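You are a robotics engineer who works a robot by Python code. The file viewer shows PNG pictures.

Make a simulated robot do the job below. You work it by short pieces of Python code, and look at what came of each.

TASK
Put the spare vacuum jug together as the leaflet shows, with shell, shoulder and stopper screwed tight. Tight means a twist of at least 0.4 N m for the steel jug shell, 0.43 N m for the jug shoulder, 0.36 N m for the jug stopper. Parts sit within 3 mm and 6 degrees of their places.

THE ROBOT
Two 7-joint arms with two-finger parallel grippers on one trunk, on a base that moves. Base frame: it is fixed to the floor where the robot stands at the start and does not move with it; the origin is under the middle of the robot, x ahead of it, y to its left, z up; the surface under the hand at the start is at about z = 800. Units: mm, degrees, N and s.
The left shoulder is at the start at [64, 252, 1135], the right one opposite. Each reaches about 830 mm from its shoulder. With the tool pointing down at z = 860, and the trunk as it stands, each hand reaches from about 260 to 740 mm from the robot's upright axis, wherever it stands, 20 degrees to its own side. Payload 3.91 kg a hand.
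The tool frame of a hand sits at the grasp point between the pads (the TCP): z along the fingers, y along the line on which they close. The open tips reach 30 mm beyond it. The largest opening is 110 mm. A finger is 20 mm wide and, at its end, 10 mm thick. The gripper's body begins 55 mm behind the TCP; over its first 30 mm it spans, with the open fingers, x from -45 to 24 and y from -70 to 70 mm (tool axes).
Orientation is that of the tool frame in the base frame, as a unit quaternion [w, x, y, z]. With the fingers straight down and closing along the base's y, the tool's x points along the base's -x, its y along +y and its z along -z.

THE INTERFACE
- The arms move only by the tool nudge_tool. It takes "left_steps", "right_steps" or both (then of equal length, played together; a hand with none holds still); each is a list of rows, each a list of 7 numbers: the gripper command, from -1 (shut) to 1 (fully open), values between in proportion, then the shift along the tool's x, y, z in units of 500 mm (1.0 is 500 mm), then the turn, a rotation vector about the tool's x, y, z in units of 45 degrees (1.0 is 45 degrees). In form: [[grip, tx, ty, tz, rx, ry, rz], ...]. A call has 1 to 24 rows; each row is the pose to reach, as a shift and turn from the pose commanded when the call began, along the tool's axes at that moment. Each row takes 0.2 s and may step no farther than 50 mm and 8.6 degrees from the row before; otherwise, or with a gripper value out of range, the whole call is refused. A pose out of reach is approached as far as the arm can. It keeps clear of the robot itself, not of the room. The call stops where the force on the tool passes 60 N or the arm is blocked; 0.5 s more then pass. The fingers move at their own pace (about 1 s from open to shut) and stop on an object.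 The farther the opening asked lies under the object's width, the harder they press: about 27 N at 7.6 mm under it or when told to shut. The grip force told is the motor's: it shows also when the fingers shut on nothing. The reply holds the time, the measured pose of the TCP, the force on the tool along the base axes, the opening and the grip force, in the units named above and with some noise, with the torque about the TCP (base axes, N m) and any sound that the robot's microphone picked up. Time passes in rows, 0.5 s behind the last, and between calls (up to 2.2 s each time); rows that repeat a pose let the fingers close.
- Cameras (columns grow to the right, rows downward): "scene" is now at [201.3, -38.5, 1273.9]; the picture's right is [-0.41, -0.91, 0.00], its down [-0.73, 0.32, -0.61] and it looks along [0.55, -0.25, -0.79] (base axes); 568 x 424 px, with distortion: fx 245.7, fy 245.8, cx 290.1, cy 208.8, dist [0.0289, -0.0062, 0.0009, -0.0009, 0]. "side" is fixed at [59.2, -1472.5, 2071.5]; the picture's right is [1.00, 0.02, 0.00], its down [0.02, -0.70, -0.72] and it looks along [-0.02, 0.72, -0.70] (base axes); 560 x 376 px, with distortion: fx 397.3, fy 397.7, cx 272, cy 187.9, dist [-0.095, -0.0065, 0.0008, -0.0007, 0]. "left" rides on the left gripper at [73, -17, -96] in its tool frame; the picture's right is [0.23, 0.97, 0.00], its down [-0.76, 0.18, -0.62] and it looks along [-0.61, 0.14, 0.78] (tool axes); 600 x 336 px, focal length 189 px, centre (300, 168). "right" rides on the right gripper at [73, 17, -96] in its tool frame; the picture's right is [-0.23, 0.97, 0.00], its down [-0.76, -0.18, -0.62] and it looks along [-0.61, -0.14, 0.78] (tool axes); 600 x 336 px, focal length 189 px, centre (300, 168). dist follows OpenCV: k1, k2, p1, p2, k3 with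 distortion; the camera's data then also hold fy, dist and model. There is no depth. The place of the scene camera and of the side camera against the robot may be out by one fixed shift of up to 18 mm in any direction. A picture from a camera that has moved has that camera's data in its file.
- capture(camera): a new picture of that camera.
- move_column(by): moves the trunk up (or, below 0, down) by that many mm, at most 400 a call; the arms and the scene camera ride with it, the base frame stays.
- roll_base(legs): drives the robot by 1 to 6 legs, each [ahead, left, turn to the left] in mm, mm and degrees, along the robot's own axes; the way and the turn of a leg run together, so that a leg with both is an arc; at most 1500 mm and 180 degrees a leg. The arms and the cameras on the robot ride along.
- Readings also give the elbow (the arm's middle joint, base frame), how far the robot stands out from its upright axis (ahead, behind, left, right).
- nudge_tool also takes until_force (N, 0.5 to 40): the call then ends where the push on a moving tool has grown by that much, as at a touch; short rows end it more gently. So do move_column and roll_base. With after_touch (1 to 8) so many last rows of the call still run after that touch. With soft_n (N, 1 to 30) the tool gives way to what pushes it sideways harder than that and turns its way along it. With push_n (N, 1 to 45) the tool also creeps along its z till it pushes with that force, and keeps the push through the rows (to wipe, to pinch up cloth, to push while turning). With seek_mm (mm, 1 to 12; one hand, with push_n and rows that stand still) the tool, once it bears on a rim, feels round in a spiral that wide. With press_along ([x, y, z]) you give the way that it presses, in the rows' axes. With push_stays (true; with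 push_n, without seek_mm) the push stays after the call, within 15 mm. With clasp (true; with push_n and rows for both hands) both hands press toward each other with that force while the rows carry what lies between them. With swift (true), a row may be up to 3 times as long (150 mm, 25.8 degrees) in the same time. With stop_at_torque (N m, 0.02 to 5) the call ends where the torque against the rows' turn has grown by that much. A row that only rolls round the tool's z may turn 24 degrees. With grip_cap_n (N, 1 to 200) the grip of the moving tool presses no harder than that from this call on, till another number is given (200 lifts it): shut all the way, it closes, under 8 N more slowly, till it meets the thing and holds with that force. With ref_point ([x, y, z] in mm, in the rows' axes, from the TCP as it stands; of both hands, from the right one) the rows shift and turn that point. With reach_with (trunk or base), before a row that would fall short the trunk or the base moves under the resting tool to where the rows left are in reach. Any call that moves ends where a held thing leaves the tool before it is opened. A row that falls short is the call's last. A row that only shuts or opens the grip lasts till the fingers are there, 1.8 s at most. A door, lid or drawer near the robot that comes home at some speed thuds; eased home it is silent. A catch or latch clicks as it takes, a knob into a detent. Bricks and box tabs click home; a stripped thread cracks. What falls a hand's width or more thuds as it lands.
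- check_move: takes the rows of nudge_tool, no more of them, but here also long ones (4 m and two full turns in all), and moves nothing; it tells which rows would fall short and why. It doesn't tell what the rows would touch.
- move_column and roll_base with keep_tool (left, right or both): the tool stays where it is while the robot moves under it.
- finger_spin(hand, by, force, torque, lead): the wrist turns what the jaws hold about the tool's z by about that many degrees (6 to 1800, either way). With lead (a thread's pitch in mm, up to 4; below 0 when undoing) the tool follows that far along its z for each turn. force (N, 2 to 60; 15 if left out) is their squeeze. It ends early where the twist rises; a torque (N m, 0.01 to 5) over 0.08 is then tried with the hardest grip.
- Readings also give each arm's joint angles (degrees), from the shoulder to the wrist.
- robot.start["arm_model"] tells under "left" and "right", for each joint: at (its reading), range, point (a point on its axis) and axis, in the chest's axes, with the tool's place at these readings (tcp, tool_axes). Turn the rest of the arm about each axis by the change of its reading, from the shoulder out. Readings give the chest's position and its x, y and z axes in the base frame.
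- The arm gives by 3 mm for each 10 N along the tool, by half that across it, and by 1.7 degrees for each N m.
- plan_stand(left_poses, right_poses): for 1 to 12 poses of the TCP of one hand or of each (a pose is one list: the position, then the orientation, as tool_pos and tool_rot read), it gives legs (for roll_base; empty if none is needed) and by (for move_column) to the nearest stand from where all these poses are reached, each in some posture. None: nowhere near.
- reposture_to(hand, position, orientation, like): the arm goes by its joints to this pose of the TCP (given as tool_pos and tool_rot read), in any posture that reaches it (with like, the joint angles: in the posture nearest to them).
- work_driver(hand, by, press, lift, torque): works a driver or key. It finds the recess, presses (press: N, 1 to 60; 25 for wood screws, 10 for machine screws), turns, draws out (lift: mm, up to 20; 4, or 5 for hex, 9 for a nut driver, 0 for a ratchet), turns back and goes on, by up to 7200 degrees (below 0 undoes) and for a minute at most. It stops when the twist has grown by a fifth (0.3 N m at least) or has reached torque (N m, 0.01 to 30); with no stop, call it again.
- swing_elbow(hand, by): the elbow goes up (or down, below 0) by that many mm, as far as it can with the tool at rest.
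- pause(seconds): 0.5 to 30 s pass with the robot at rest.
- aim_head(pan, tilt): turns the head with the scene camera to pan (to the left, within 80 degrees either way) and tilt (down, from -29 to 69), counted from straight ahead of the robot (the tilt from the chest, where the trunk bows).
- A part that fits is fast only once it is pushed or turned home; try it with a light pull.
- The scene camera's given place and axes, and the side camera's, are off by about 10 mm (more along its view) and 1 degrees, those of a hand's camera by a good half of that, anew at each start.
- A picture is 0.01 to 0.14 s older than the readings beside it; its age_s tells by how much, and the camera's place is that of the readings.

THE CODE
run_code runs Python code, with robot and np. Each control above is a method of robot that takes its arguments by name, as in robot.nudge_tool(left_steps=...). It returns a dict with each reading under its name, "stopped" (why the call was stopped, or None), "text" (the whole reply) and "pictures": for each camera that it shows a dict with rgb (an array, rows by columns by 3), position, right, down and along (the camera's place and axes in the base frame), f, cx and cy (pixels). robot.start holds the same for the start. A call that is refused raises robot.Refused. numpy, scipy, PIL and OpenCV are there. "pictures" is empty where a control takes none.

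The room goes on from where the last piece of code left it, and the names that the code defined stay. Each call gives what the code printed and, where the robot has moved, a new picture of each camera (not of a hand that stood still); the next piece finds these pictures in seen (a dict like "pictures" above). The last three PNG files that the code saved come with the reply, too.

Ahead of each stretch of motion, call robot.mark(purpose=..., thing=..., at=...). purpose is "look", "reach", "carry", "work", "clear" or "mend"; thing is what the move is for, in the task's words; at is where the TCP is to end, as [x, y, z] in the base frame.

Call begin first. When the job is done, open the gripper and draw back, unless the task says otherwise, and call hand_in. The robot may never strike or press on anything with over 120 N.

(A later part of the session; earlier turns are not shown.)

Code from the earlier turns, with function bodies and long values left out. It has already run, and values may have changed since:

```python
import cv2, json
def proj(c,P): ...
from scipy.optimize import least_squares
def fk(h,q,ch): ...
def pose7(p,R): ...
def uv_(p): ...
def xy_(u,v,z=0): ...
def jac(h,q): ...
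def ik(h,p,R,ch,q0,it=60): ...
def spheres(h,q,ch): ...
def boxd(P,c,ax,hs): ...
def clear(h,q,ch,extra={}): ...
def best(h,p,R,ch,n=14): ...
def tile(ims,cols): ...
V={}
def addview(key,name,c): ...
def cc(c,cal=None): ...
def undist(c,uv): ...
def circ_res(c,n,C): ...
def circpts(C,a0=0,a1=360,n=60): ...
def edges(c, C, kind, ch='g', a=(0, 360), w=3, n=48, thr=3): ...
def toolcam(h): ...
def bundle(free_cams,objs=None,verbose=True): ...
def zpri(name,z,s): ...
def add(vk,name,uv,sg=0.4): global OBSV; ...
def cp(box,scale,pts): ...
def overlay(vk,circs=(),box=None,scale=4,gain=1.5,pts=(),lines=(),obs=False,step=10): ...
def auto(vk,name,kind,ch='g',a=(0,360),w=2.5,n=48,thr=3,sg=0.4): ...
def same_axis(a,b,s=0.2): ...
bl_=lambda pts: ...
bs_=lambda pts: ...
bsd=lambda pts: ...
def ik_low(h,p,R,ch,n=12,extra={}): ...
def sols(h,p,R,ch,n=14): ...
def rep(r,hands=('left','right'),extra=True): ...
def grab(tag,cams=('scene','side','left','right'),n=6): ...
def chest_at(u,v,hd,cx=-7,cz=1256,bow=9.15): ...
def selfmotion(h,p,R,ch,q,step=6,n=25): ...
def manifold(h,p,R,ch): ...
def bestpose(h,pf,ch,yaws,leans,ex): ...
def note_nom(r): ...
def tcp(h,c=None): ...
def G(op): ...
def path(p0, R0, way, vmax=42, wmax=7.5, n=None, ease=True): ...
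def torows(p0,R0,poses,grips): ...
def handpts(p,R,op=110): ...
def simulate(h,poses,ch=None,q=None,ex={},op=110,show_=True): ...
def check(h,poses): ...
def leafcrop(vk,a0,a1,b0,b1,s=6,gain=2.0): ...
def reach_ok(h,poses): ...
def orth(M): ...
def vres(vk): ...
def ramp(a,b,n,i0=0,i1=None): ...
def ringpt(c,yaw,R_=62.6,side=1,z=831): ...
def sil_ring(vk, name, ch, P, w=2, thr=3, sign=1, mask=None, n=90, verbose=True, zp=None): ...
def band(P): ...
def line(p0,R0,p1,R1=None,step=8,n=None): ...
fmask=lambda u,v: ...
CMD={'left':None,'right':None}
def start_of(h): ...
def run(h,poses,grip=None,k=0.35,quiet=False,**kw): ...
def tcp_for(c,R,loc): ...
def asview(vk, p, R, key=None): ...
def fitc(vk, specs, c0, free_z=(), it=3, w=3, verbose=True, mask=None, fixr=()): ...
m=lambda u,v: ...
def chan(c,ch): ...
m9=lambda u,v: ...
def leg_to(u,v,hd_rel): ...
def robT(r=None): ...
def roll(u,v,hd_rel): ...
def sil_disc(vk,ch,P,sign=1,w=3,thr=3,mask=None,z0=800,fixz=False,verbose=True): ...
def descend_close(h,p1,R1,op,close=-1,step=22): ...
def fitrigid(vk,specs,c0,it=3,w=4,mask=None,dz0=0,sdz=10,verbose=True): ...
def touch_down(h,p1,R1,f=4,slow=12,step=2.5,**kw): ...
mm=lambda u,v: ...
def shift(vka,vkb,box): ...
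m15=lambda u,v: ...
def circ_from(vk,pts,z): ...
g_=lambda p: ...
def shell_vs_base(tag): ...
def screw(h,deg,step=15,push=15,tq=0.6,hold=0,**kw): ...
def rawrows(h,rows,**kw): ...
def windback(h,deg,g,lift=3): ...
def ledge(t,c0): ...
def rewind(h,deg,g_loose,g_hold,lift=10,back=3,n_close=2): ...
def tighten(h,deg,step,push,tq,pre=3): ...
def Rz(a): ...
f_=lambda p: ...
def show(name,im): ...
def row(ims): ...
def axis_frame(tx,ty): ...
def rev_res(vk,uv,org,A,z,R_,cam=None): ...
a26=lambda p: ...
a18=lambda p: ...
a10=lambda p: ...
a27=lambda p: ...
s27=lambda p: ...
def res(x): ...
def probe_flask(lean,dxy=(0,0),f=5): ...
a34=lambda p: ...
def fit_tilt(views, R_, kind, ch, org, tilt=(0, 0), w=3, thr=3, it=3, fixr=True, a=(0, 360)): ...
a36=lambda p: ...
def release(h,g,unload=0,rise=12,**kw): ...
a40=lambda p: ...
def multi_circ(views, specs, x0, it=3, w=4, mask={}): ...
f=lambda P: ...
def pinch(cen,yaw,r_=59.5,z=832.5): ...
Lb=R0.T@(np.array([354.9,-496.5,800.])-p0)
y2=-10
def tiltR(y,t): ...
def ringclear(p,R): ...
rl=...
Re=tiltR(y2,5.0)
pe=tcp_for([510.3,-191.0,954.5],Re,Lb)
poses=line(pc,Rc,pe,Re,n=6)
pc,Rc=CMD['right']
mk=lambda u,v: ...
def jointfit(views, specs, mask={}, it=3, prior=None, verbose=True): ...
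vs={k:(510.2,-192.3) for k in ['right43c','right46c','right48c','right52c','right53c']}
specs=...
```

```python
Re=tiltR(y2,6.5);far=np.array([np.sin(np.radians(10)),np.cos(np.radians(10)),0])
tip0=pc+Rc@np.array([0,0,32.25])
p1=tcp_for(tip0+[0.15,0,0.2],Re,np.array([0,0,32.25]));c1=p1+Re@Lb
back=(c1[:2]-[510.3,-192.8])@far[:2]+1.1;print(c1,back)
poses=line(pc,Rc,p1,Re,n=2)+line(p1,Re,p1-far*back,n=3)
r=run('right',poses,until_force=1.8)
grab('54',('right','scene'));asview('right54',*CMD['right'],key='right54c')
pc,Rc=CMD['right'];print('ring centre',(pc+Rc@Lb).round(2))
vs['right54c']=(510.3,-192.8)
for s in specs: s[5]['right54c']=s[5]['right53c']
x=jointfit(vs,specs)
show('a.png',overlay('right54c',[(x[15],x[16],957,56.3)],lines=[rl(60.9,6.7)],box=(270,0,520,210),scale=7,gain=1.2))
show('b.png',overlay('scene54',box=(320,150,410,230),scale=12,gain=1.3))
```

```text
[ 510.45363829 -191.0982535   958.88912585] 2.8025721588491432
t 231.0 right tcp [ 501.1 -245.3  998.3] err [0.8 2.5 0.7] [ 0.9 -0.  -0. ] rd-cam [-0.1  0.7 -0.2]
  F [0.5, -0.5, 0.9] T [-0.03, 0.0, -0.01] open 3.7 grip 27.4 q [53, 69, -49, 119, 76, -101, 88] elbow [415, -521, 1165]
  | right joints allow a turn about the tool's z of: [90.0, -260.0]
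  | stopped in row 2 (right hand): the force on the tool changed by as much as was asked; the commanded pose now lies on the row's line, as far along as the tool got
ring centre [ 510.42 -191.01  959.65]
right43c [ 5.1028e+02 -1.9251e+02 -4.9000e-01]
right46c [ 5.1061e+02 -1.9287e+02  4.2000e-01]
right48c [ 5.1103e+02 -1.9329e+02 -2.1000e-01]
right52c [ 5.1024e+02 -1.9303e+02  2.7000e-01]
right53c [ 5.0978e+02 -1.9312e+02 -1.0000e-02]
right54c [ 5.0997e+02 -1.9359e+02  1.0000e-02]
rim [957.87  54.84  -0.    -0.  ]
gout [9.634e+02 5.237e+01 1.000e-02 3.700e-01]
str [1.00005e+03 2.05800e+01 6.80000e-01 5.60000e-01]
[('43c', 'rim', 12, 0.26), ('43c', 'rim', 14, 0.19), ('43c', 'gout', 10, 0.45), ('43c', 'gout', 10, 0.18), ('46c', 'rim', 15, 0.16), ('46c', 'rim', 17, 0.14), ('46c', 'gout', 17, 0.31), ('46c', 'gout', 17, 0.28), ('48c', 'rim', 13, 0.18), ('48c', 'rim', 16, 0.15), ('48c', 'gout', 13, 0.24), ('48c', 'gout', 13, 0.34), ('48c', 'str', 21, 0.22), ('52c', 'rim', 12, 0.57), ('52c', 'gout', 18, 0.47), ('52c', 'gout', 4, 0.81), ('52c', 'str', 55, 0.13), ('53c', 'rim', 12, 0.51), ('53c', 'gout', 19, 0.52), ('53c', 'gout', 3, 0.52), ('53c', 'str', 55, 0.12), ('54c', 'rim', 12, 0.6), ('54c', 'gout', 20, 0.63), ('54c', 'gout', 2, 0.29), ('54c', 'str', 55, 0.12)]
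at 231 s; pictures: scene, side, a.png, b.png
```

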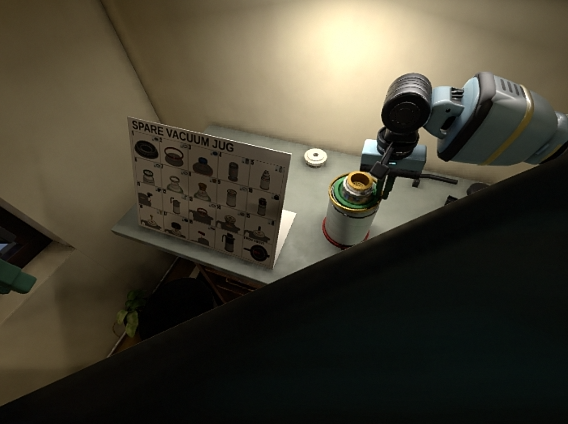

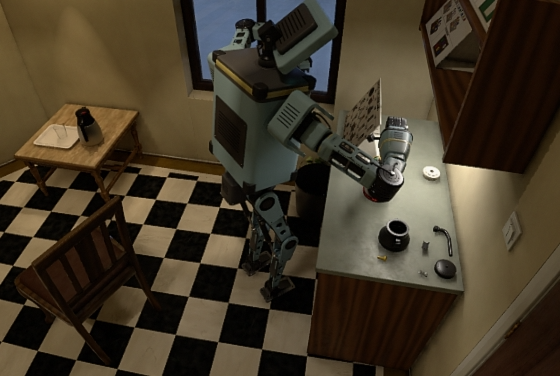

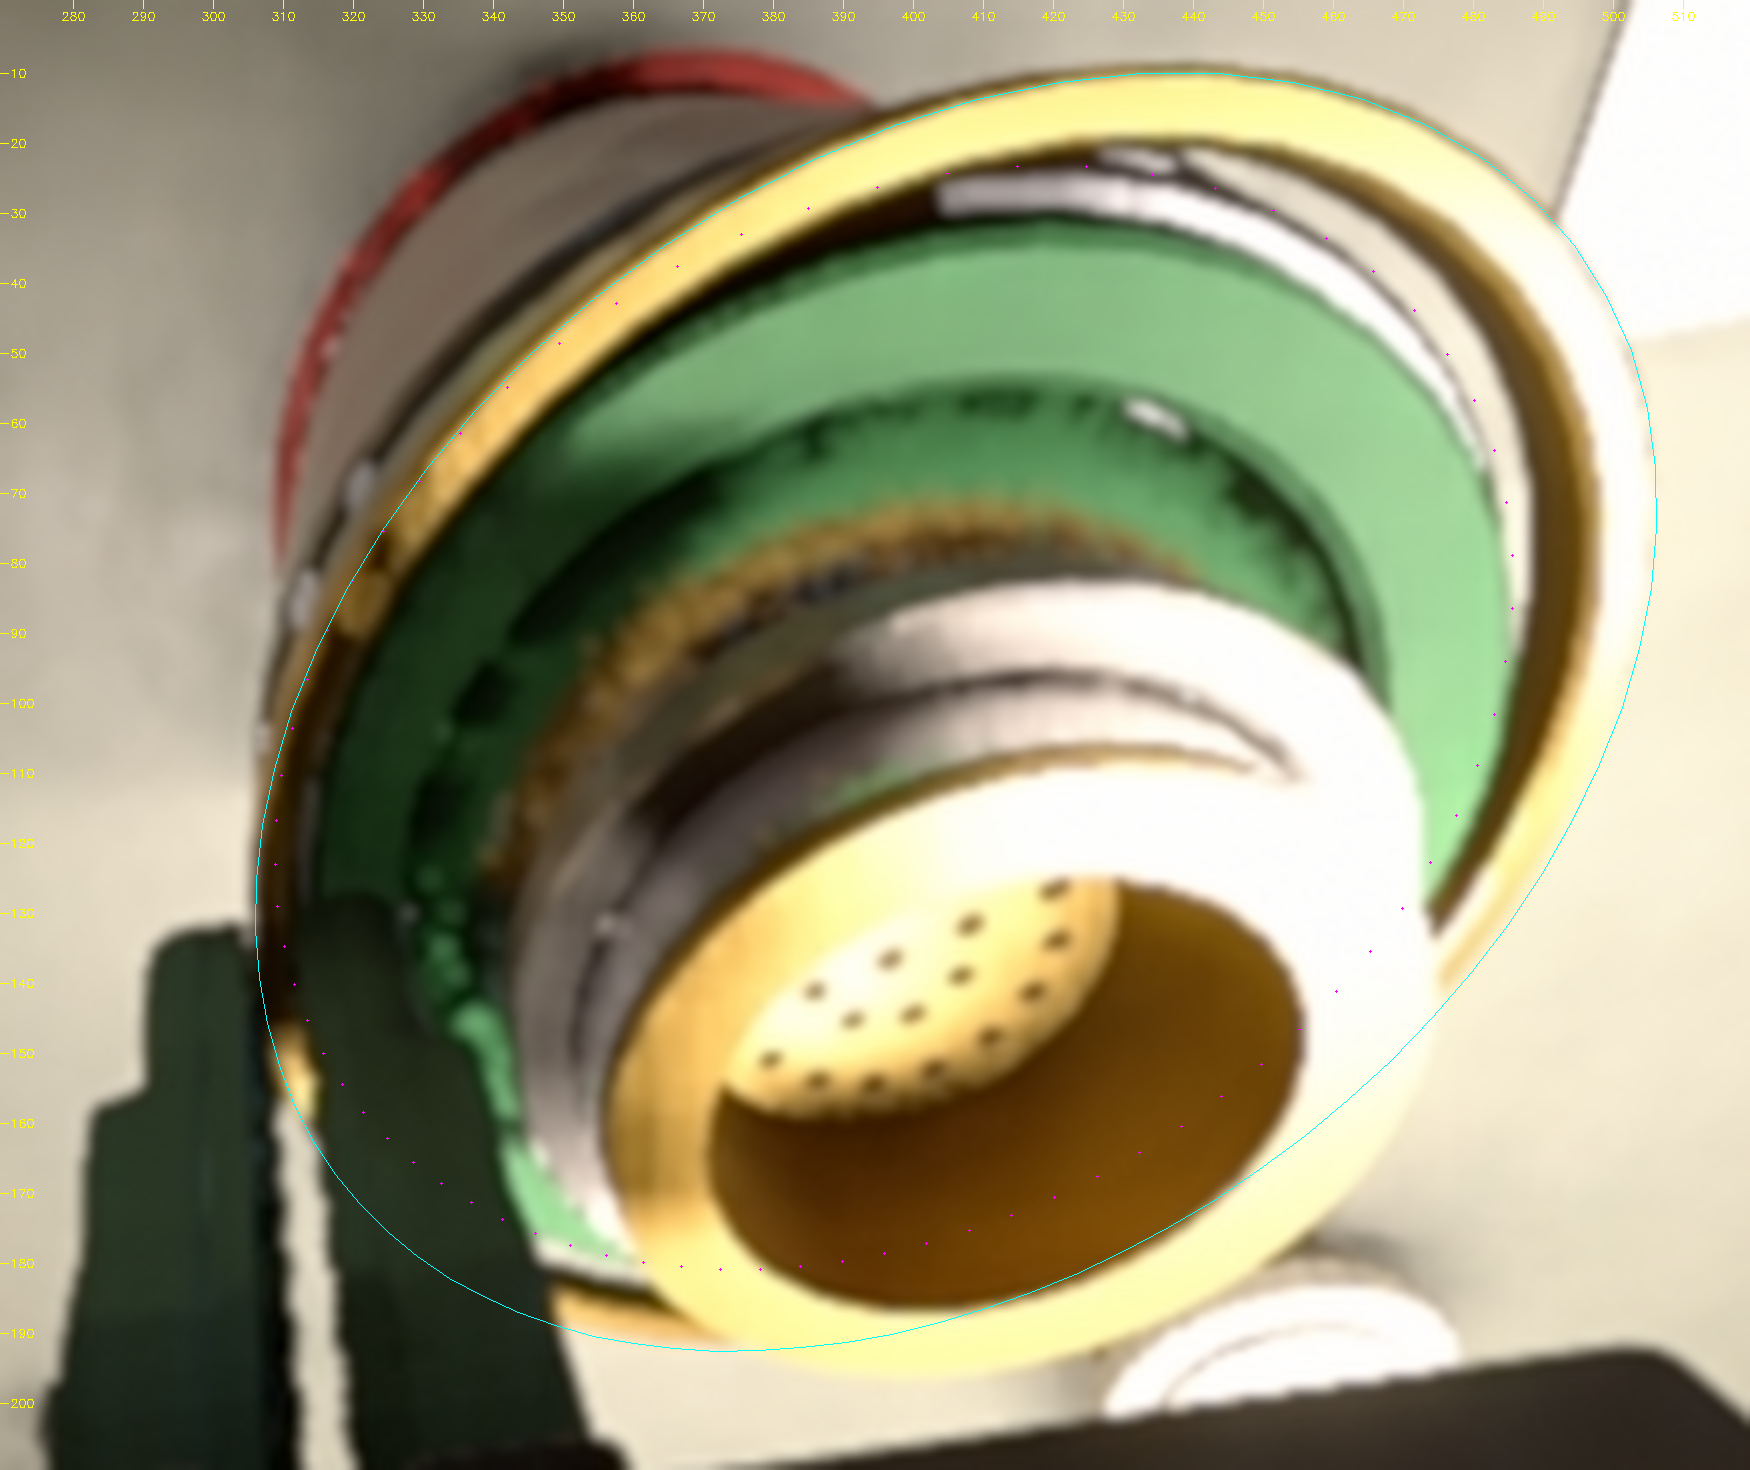

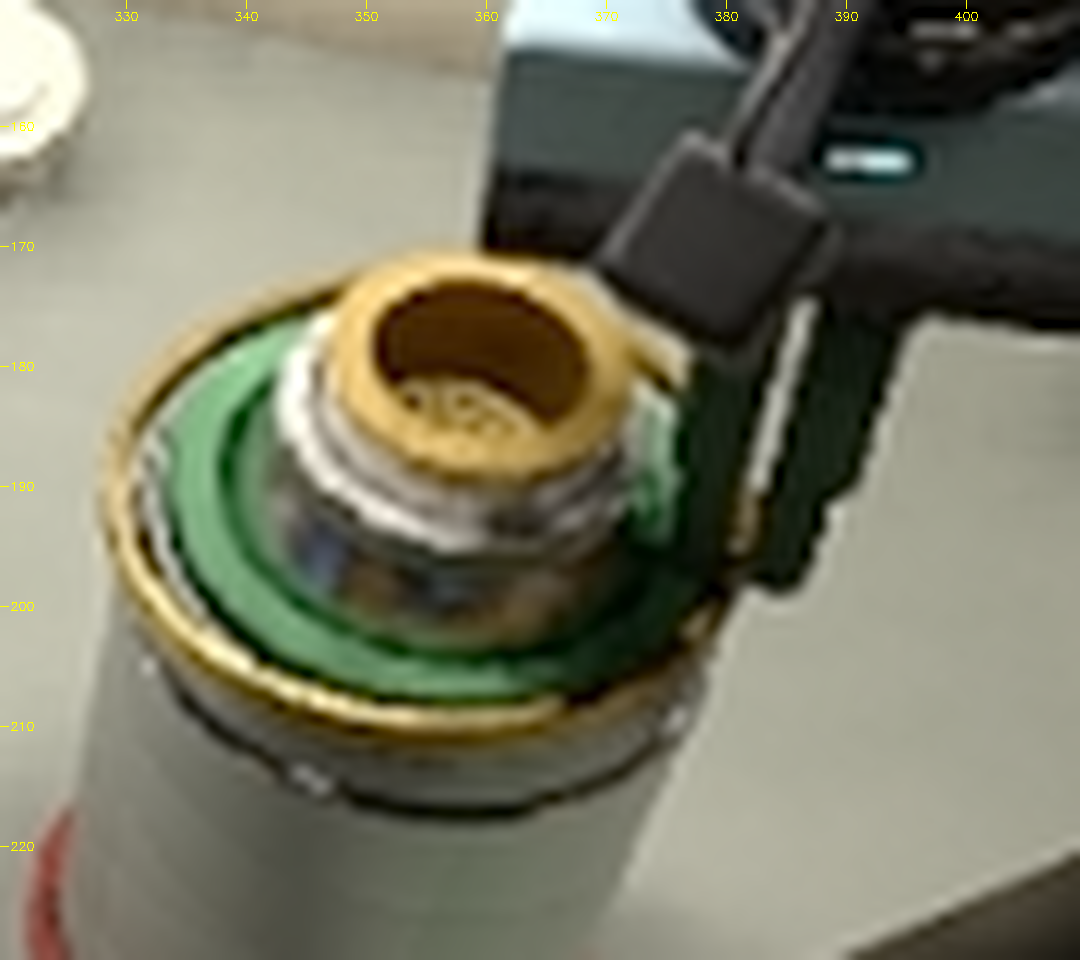

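```python
p1=pc-far*3.5+[0,0,0.4]
r=run('right',line(pc,Rc,p1,n=3))
grab('55',('right','scene'));asview('right55',*CMD['right'],key='right55c')
pc,Rc=CMD['right'];print('ring centre',(pc+Rc@Lb).round(2))
vs['right55c']=(510.0,-193.3)
for s in specs: s[5]['right55c']=s[5]['right53c']
x=jointfit(vs,specs,verbose=False);print(x[15:21].round(2))
show('a.png',overlay('right55c',[(x[18],x[19],957.5,56.3)],lines=[rl(60.9,6.7)],box=(270,0,520,210),scale=7,gain=1.2))
show('b.png',overlay('scene55',box=(320,150,410,230),scale=12,gain=1.3))
```

```text
t 232.1 right tcp [ 500.6 -248.3  998. ] err [0.6 0.5 0. ] [0.  0.2 0. ] rd-cam [ 1.  -0.1  0.7]
  F [-0.9, 2.1, -0.3] T [-0.01, 0.02, 0.05] open 3.7 grip 27.5 q [53, 70, -49, 120, 76, -100, 88] elbow [411, -524, 1172]
  | right joints allow a turn about the tool's z of: [90.0, -260.0]
ring centre [ 509.94 -194.26  960.05]
[ 5.0955e+02 -1.9374e+02 -5.0000e-02  5.0893e+02 -1.9400e+02  1.7000e-01]
at 232 s; pictures: scene, right, side, a.png, b.png
```

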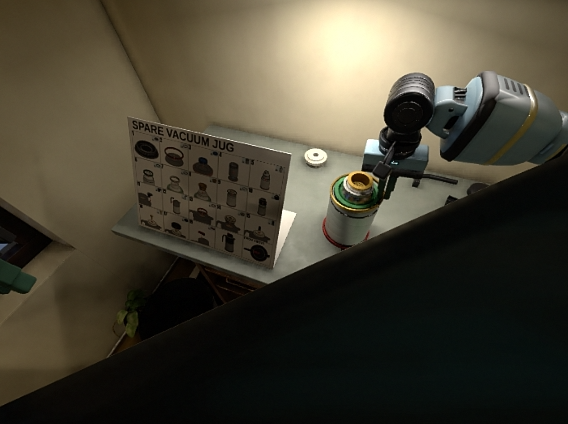

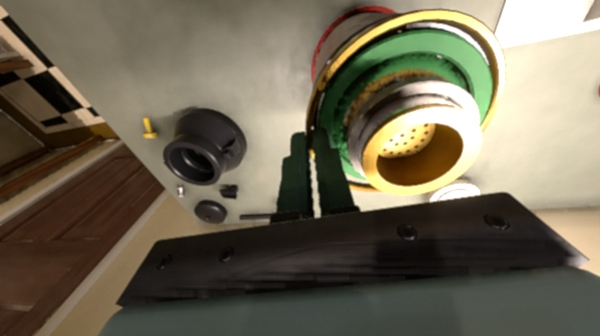

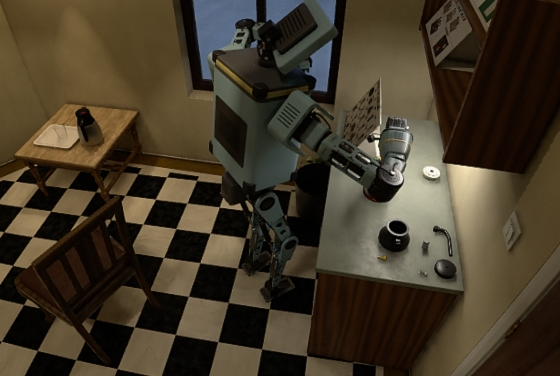

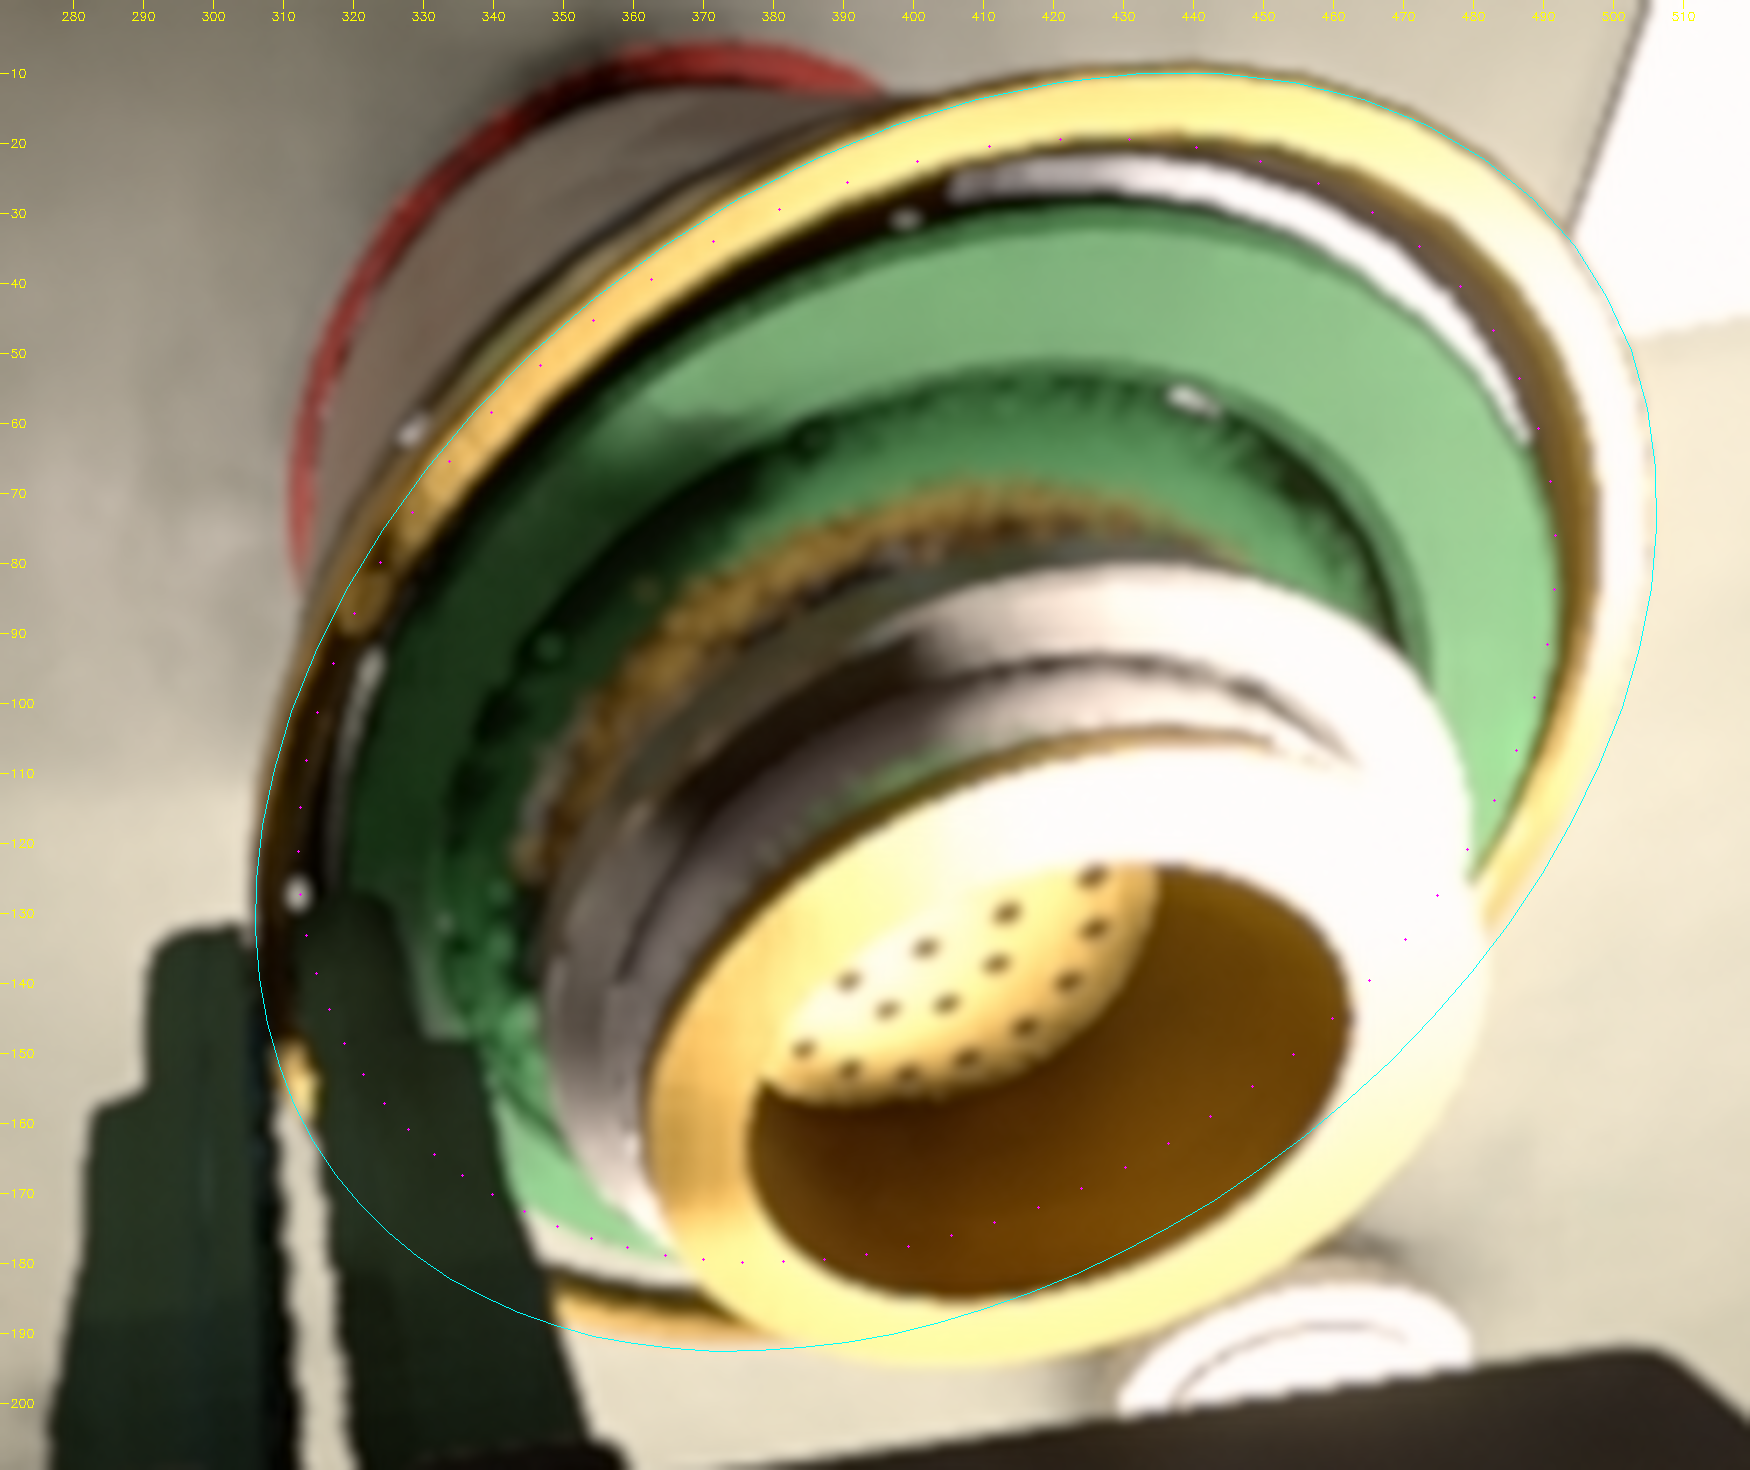

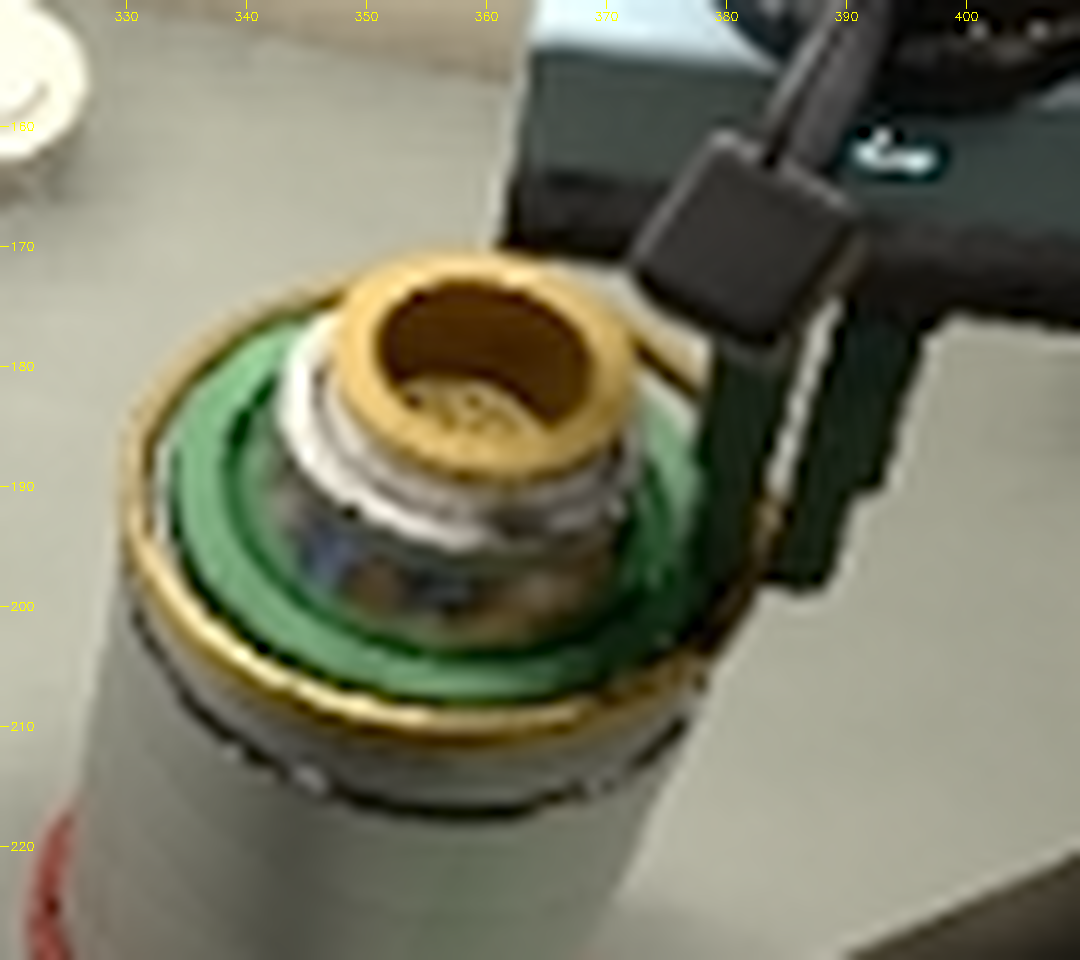

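```python
robot.mark(purpose='clear',thing='brass ring',at=[float(pc[0]),float(pc[1]),float(pc[2]+12)])
release('right',G(12),unload=0,rise=12)
grab('56',('right','scene'));asview('right56',*CMD['right'],key='right56c')
show('a.png',overlay('right56c',[(510,-193,948.3,60.9),(510,-193,957.5,56.3)],box=(270,0,520,210),scale=7,gain=1.2))
show('b.png',overlay('scene56',box=(320,150,410,240),scale=12,gain=1.3))
```

```text
t 233.6 tcp [ 500.2 -248.4 1010.1] yaw -10.0 tilt [-1.1 -5.6] F [-0.1, 0.0, 0.4] T [-0.01, -0.01, -0.01] open 11.7 grip 0.1 None
at 234 s; pictures: scene, right, side, a.png, b.png
```

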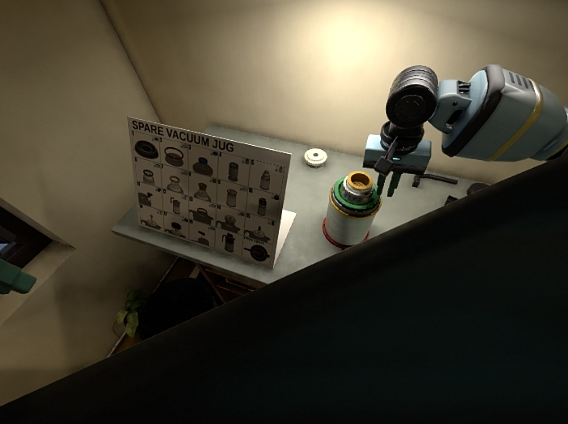

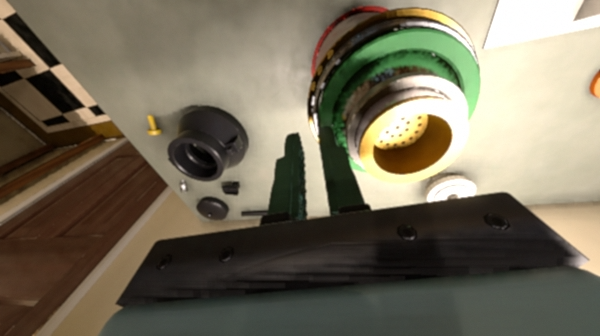

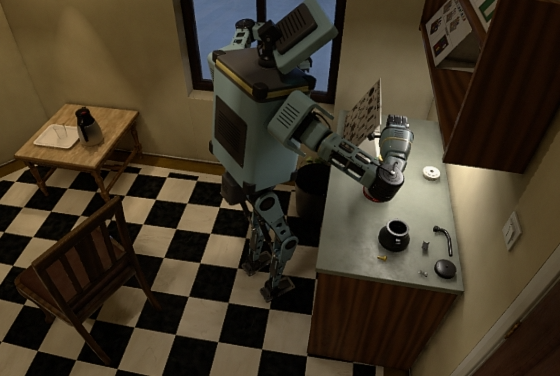

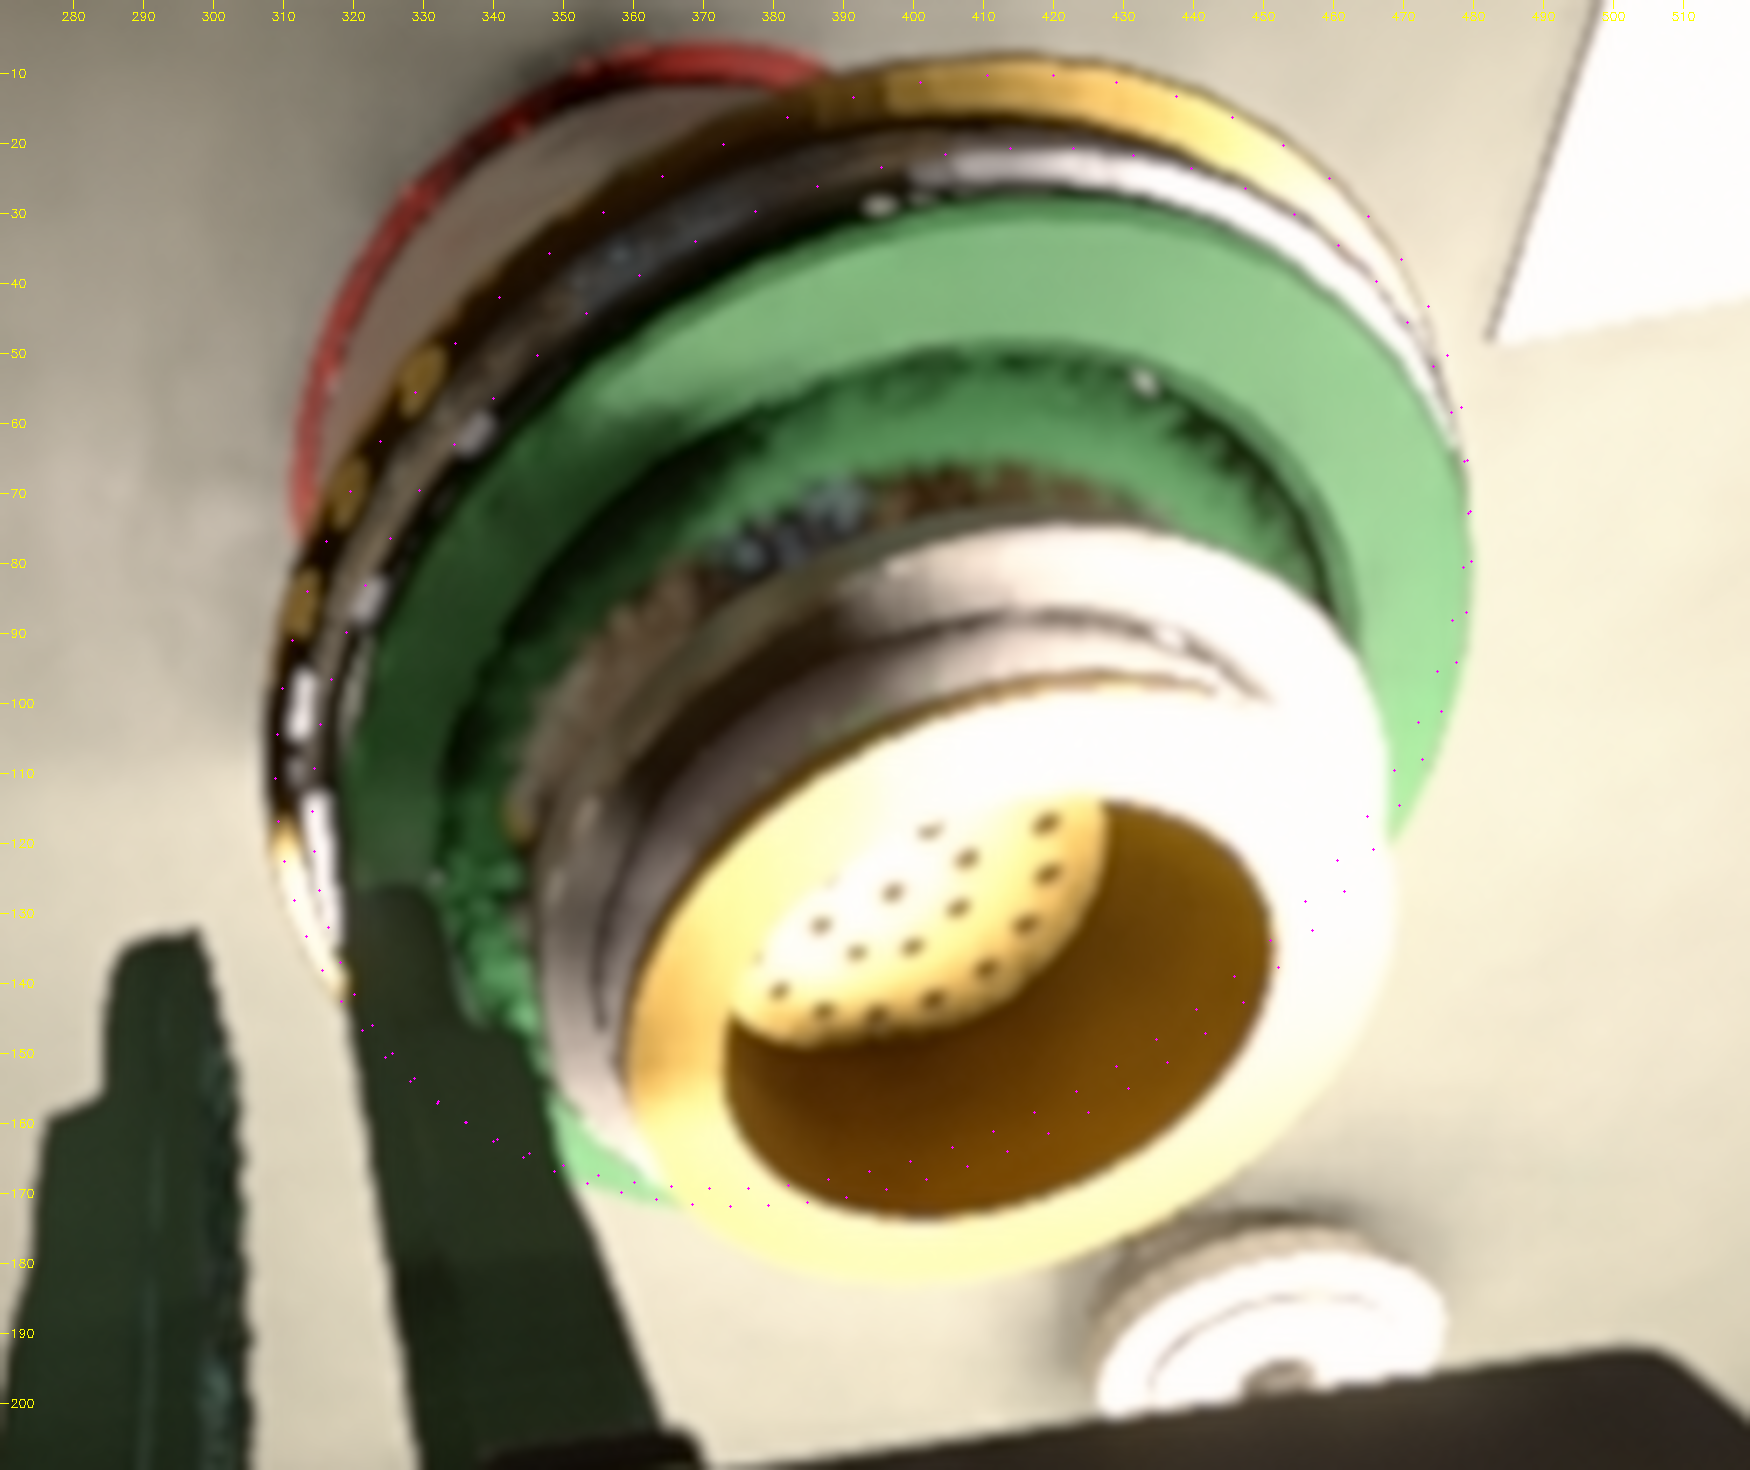

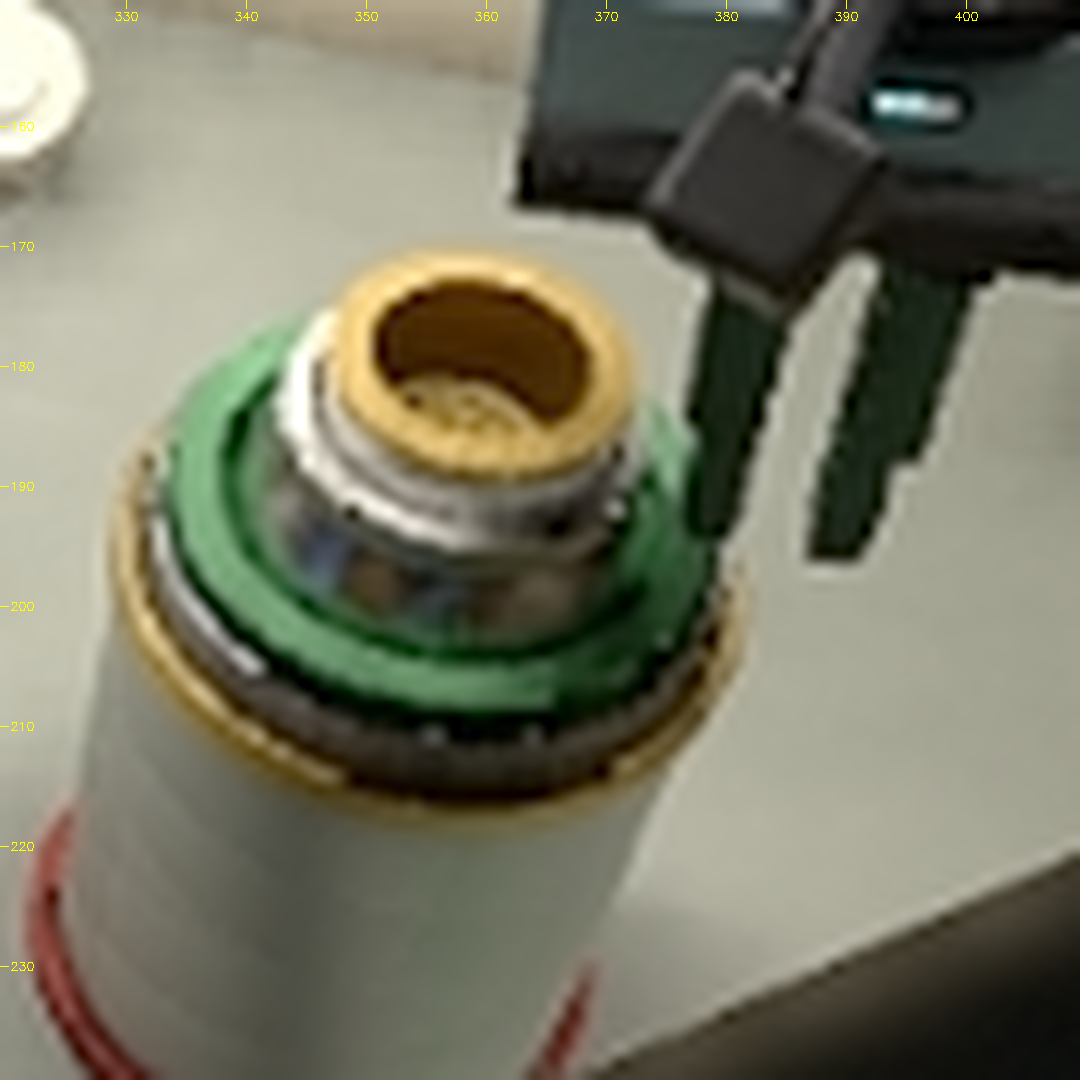

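```python
g=fitrigid('scene56',[[962.8,52.3,'-','green',(60,330),3]],[510,-193],sdz=.01,w=5)
ims=[overlay('scene56',[(g[0],g[1],948.3,60.9),(g[0],g[1],941.6,60.9)],box=(322,175,392,230),scale=13,gain=1.3),overlay('scene46',[(g[0],g[1],941.6,58.5)],box=(322,175,392,230),scale=13,gain=1.3)]
show('a.png',row(ims))
def views_of(P,rad,maxn=12):
    P=np.array(P,float);out=[]
    for k,c in V.items():
        if 'rgb' not in c or k=='tmp' or k.endswith('t') and k[:-1] in V or (k+'c') in V: continue
        c2=cc(c);d=P-c2['position']
        if d@c2['along']<=20: continue
        uv=proj(c2,P+rad*np.array([[1,0,0],[-1,0,0],[0,1,0],[0,-1,0],[0,0,.5],[0,0,-.5]]));H,W=c['rgb'].shape[:2]
        if c['name'] in('left','right'): ok=(uv[:,0]>0)&(uv[:,0]<W)&(uv[:,1]>0)&(uv[:,1]<215)
        else: ok=(uv[:,0]>0)&(uv[:,0]<W)&(uv[:,1]>0)&(uv[:,1]<H)
        if ok.mean()>.6: out.append((round(np.linalg.norm(d)),k,tuple(int(x) for x in np.r_[np.maximum(uv.min(0)-6,0),np.minimum(uv.max(0)+6,[W,H])]),(-d).round().astype(int).tolist()))
    return sorted(out)[:maxn]
L=views_of([530.5,-463.3,850],62);print(*L,sep='\n')
ims=[]
for d,k,b,_ in L[:6]:
    s=max(1,int(min(620/(b[2]-b[0]),620/(b[3]-b[1]))));im=overlay(k,box=b,scale=s,gain=2.2,step=50);cv2.putText(im,k,(5,40),0,.8,(255,0,0),2);ims.append(np.pad(im,((0,620-im.shape[0]),(0,620-im.shape[1]),(0,0))))
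show('b.png',np.vstack([np.hstack(ims[:3]),np.hstack(ims[3:6])]))
```

```text
scene56 centre [ 508.61 -191.62] dz 0.0 n [52] mean res [0.12] rms 0.4
(182, 'right11c', (406, 0, 600, 149), [-55, -121, 125])
(327, 'right20c', (366, 145, 447, 215), [128, 220, 206])
(329, 'right22c', (358, 155, 435, 220), [126, 225, 204])
(336, 'right18c', (364, 141, 442, 210), [131, 220, 218])
(336, 'right19c', (364, 141, 442, 210), [131, 220, 218])
(352, 'right55c', (164, 117, 235, 188), [-97, 242, 237])
(353, 'right53c', (158, 119, 231, 190), [-97, 243, 236])
(354, 'right30c', (0, 0, 105, 107), [-118, 245, 227])
(354, 'right54c', (162, 117, 233, 188), [-96, 246, 236])
(355, 'right29c', (0, 0, 104, 109), [-117, 245, 229])
(356, 'right41c', (0, 0, 119, 103), [-101, 241, 242])
(356, 'right52c', (159, 119, 231, 189), [-97, 241, 243])
at 234 s; pictures: a.png, b.png
```

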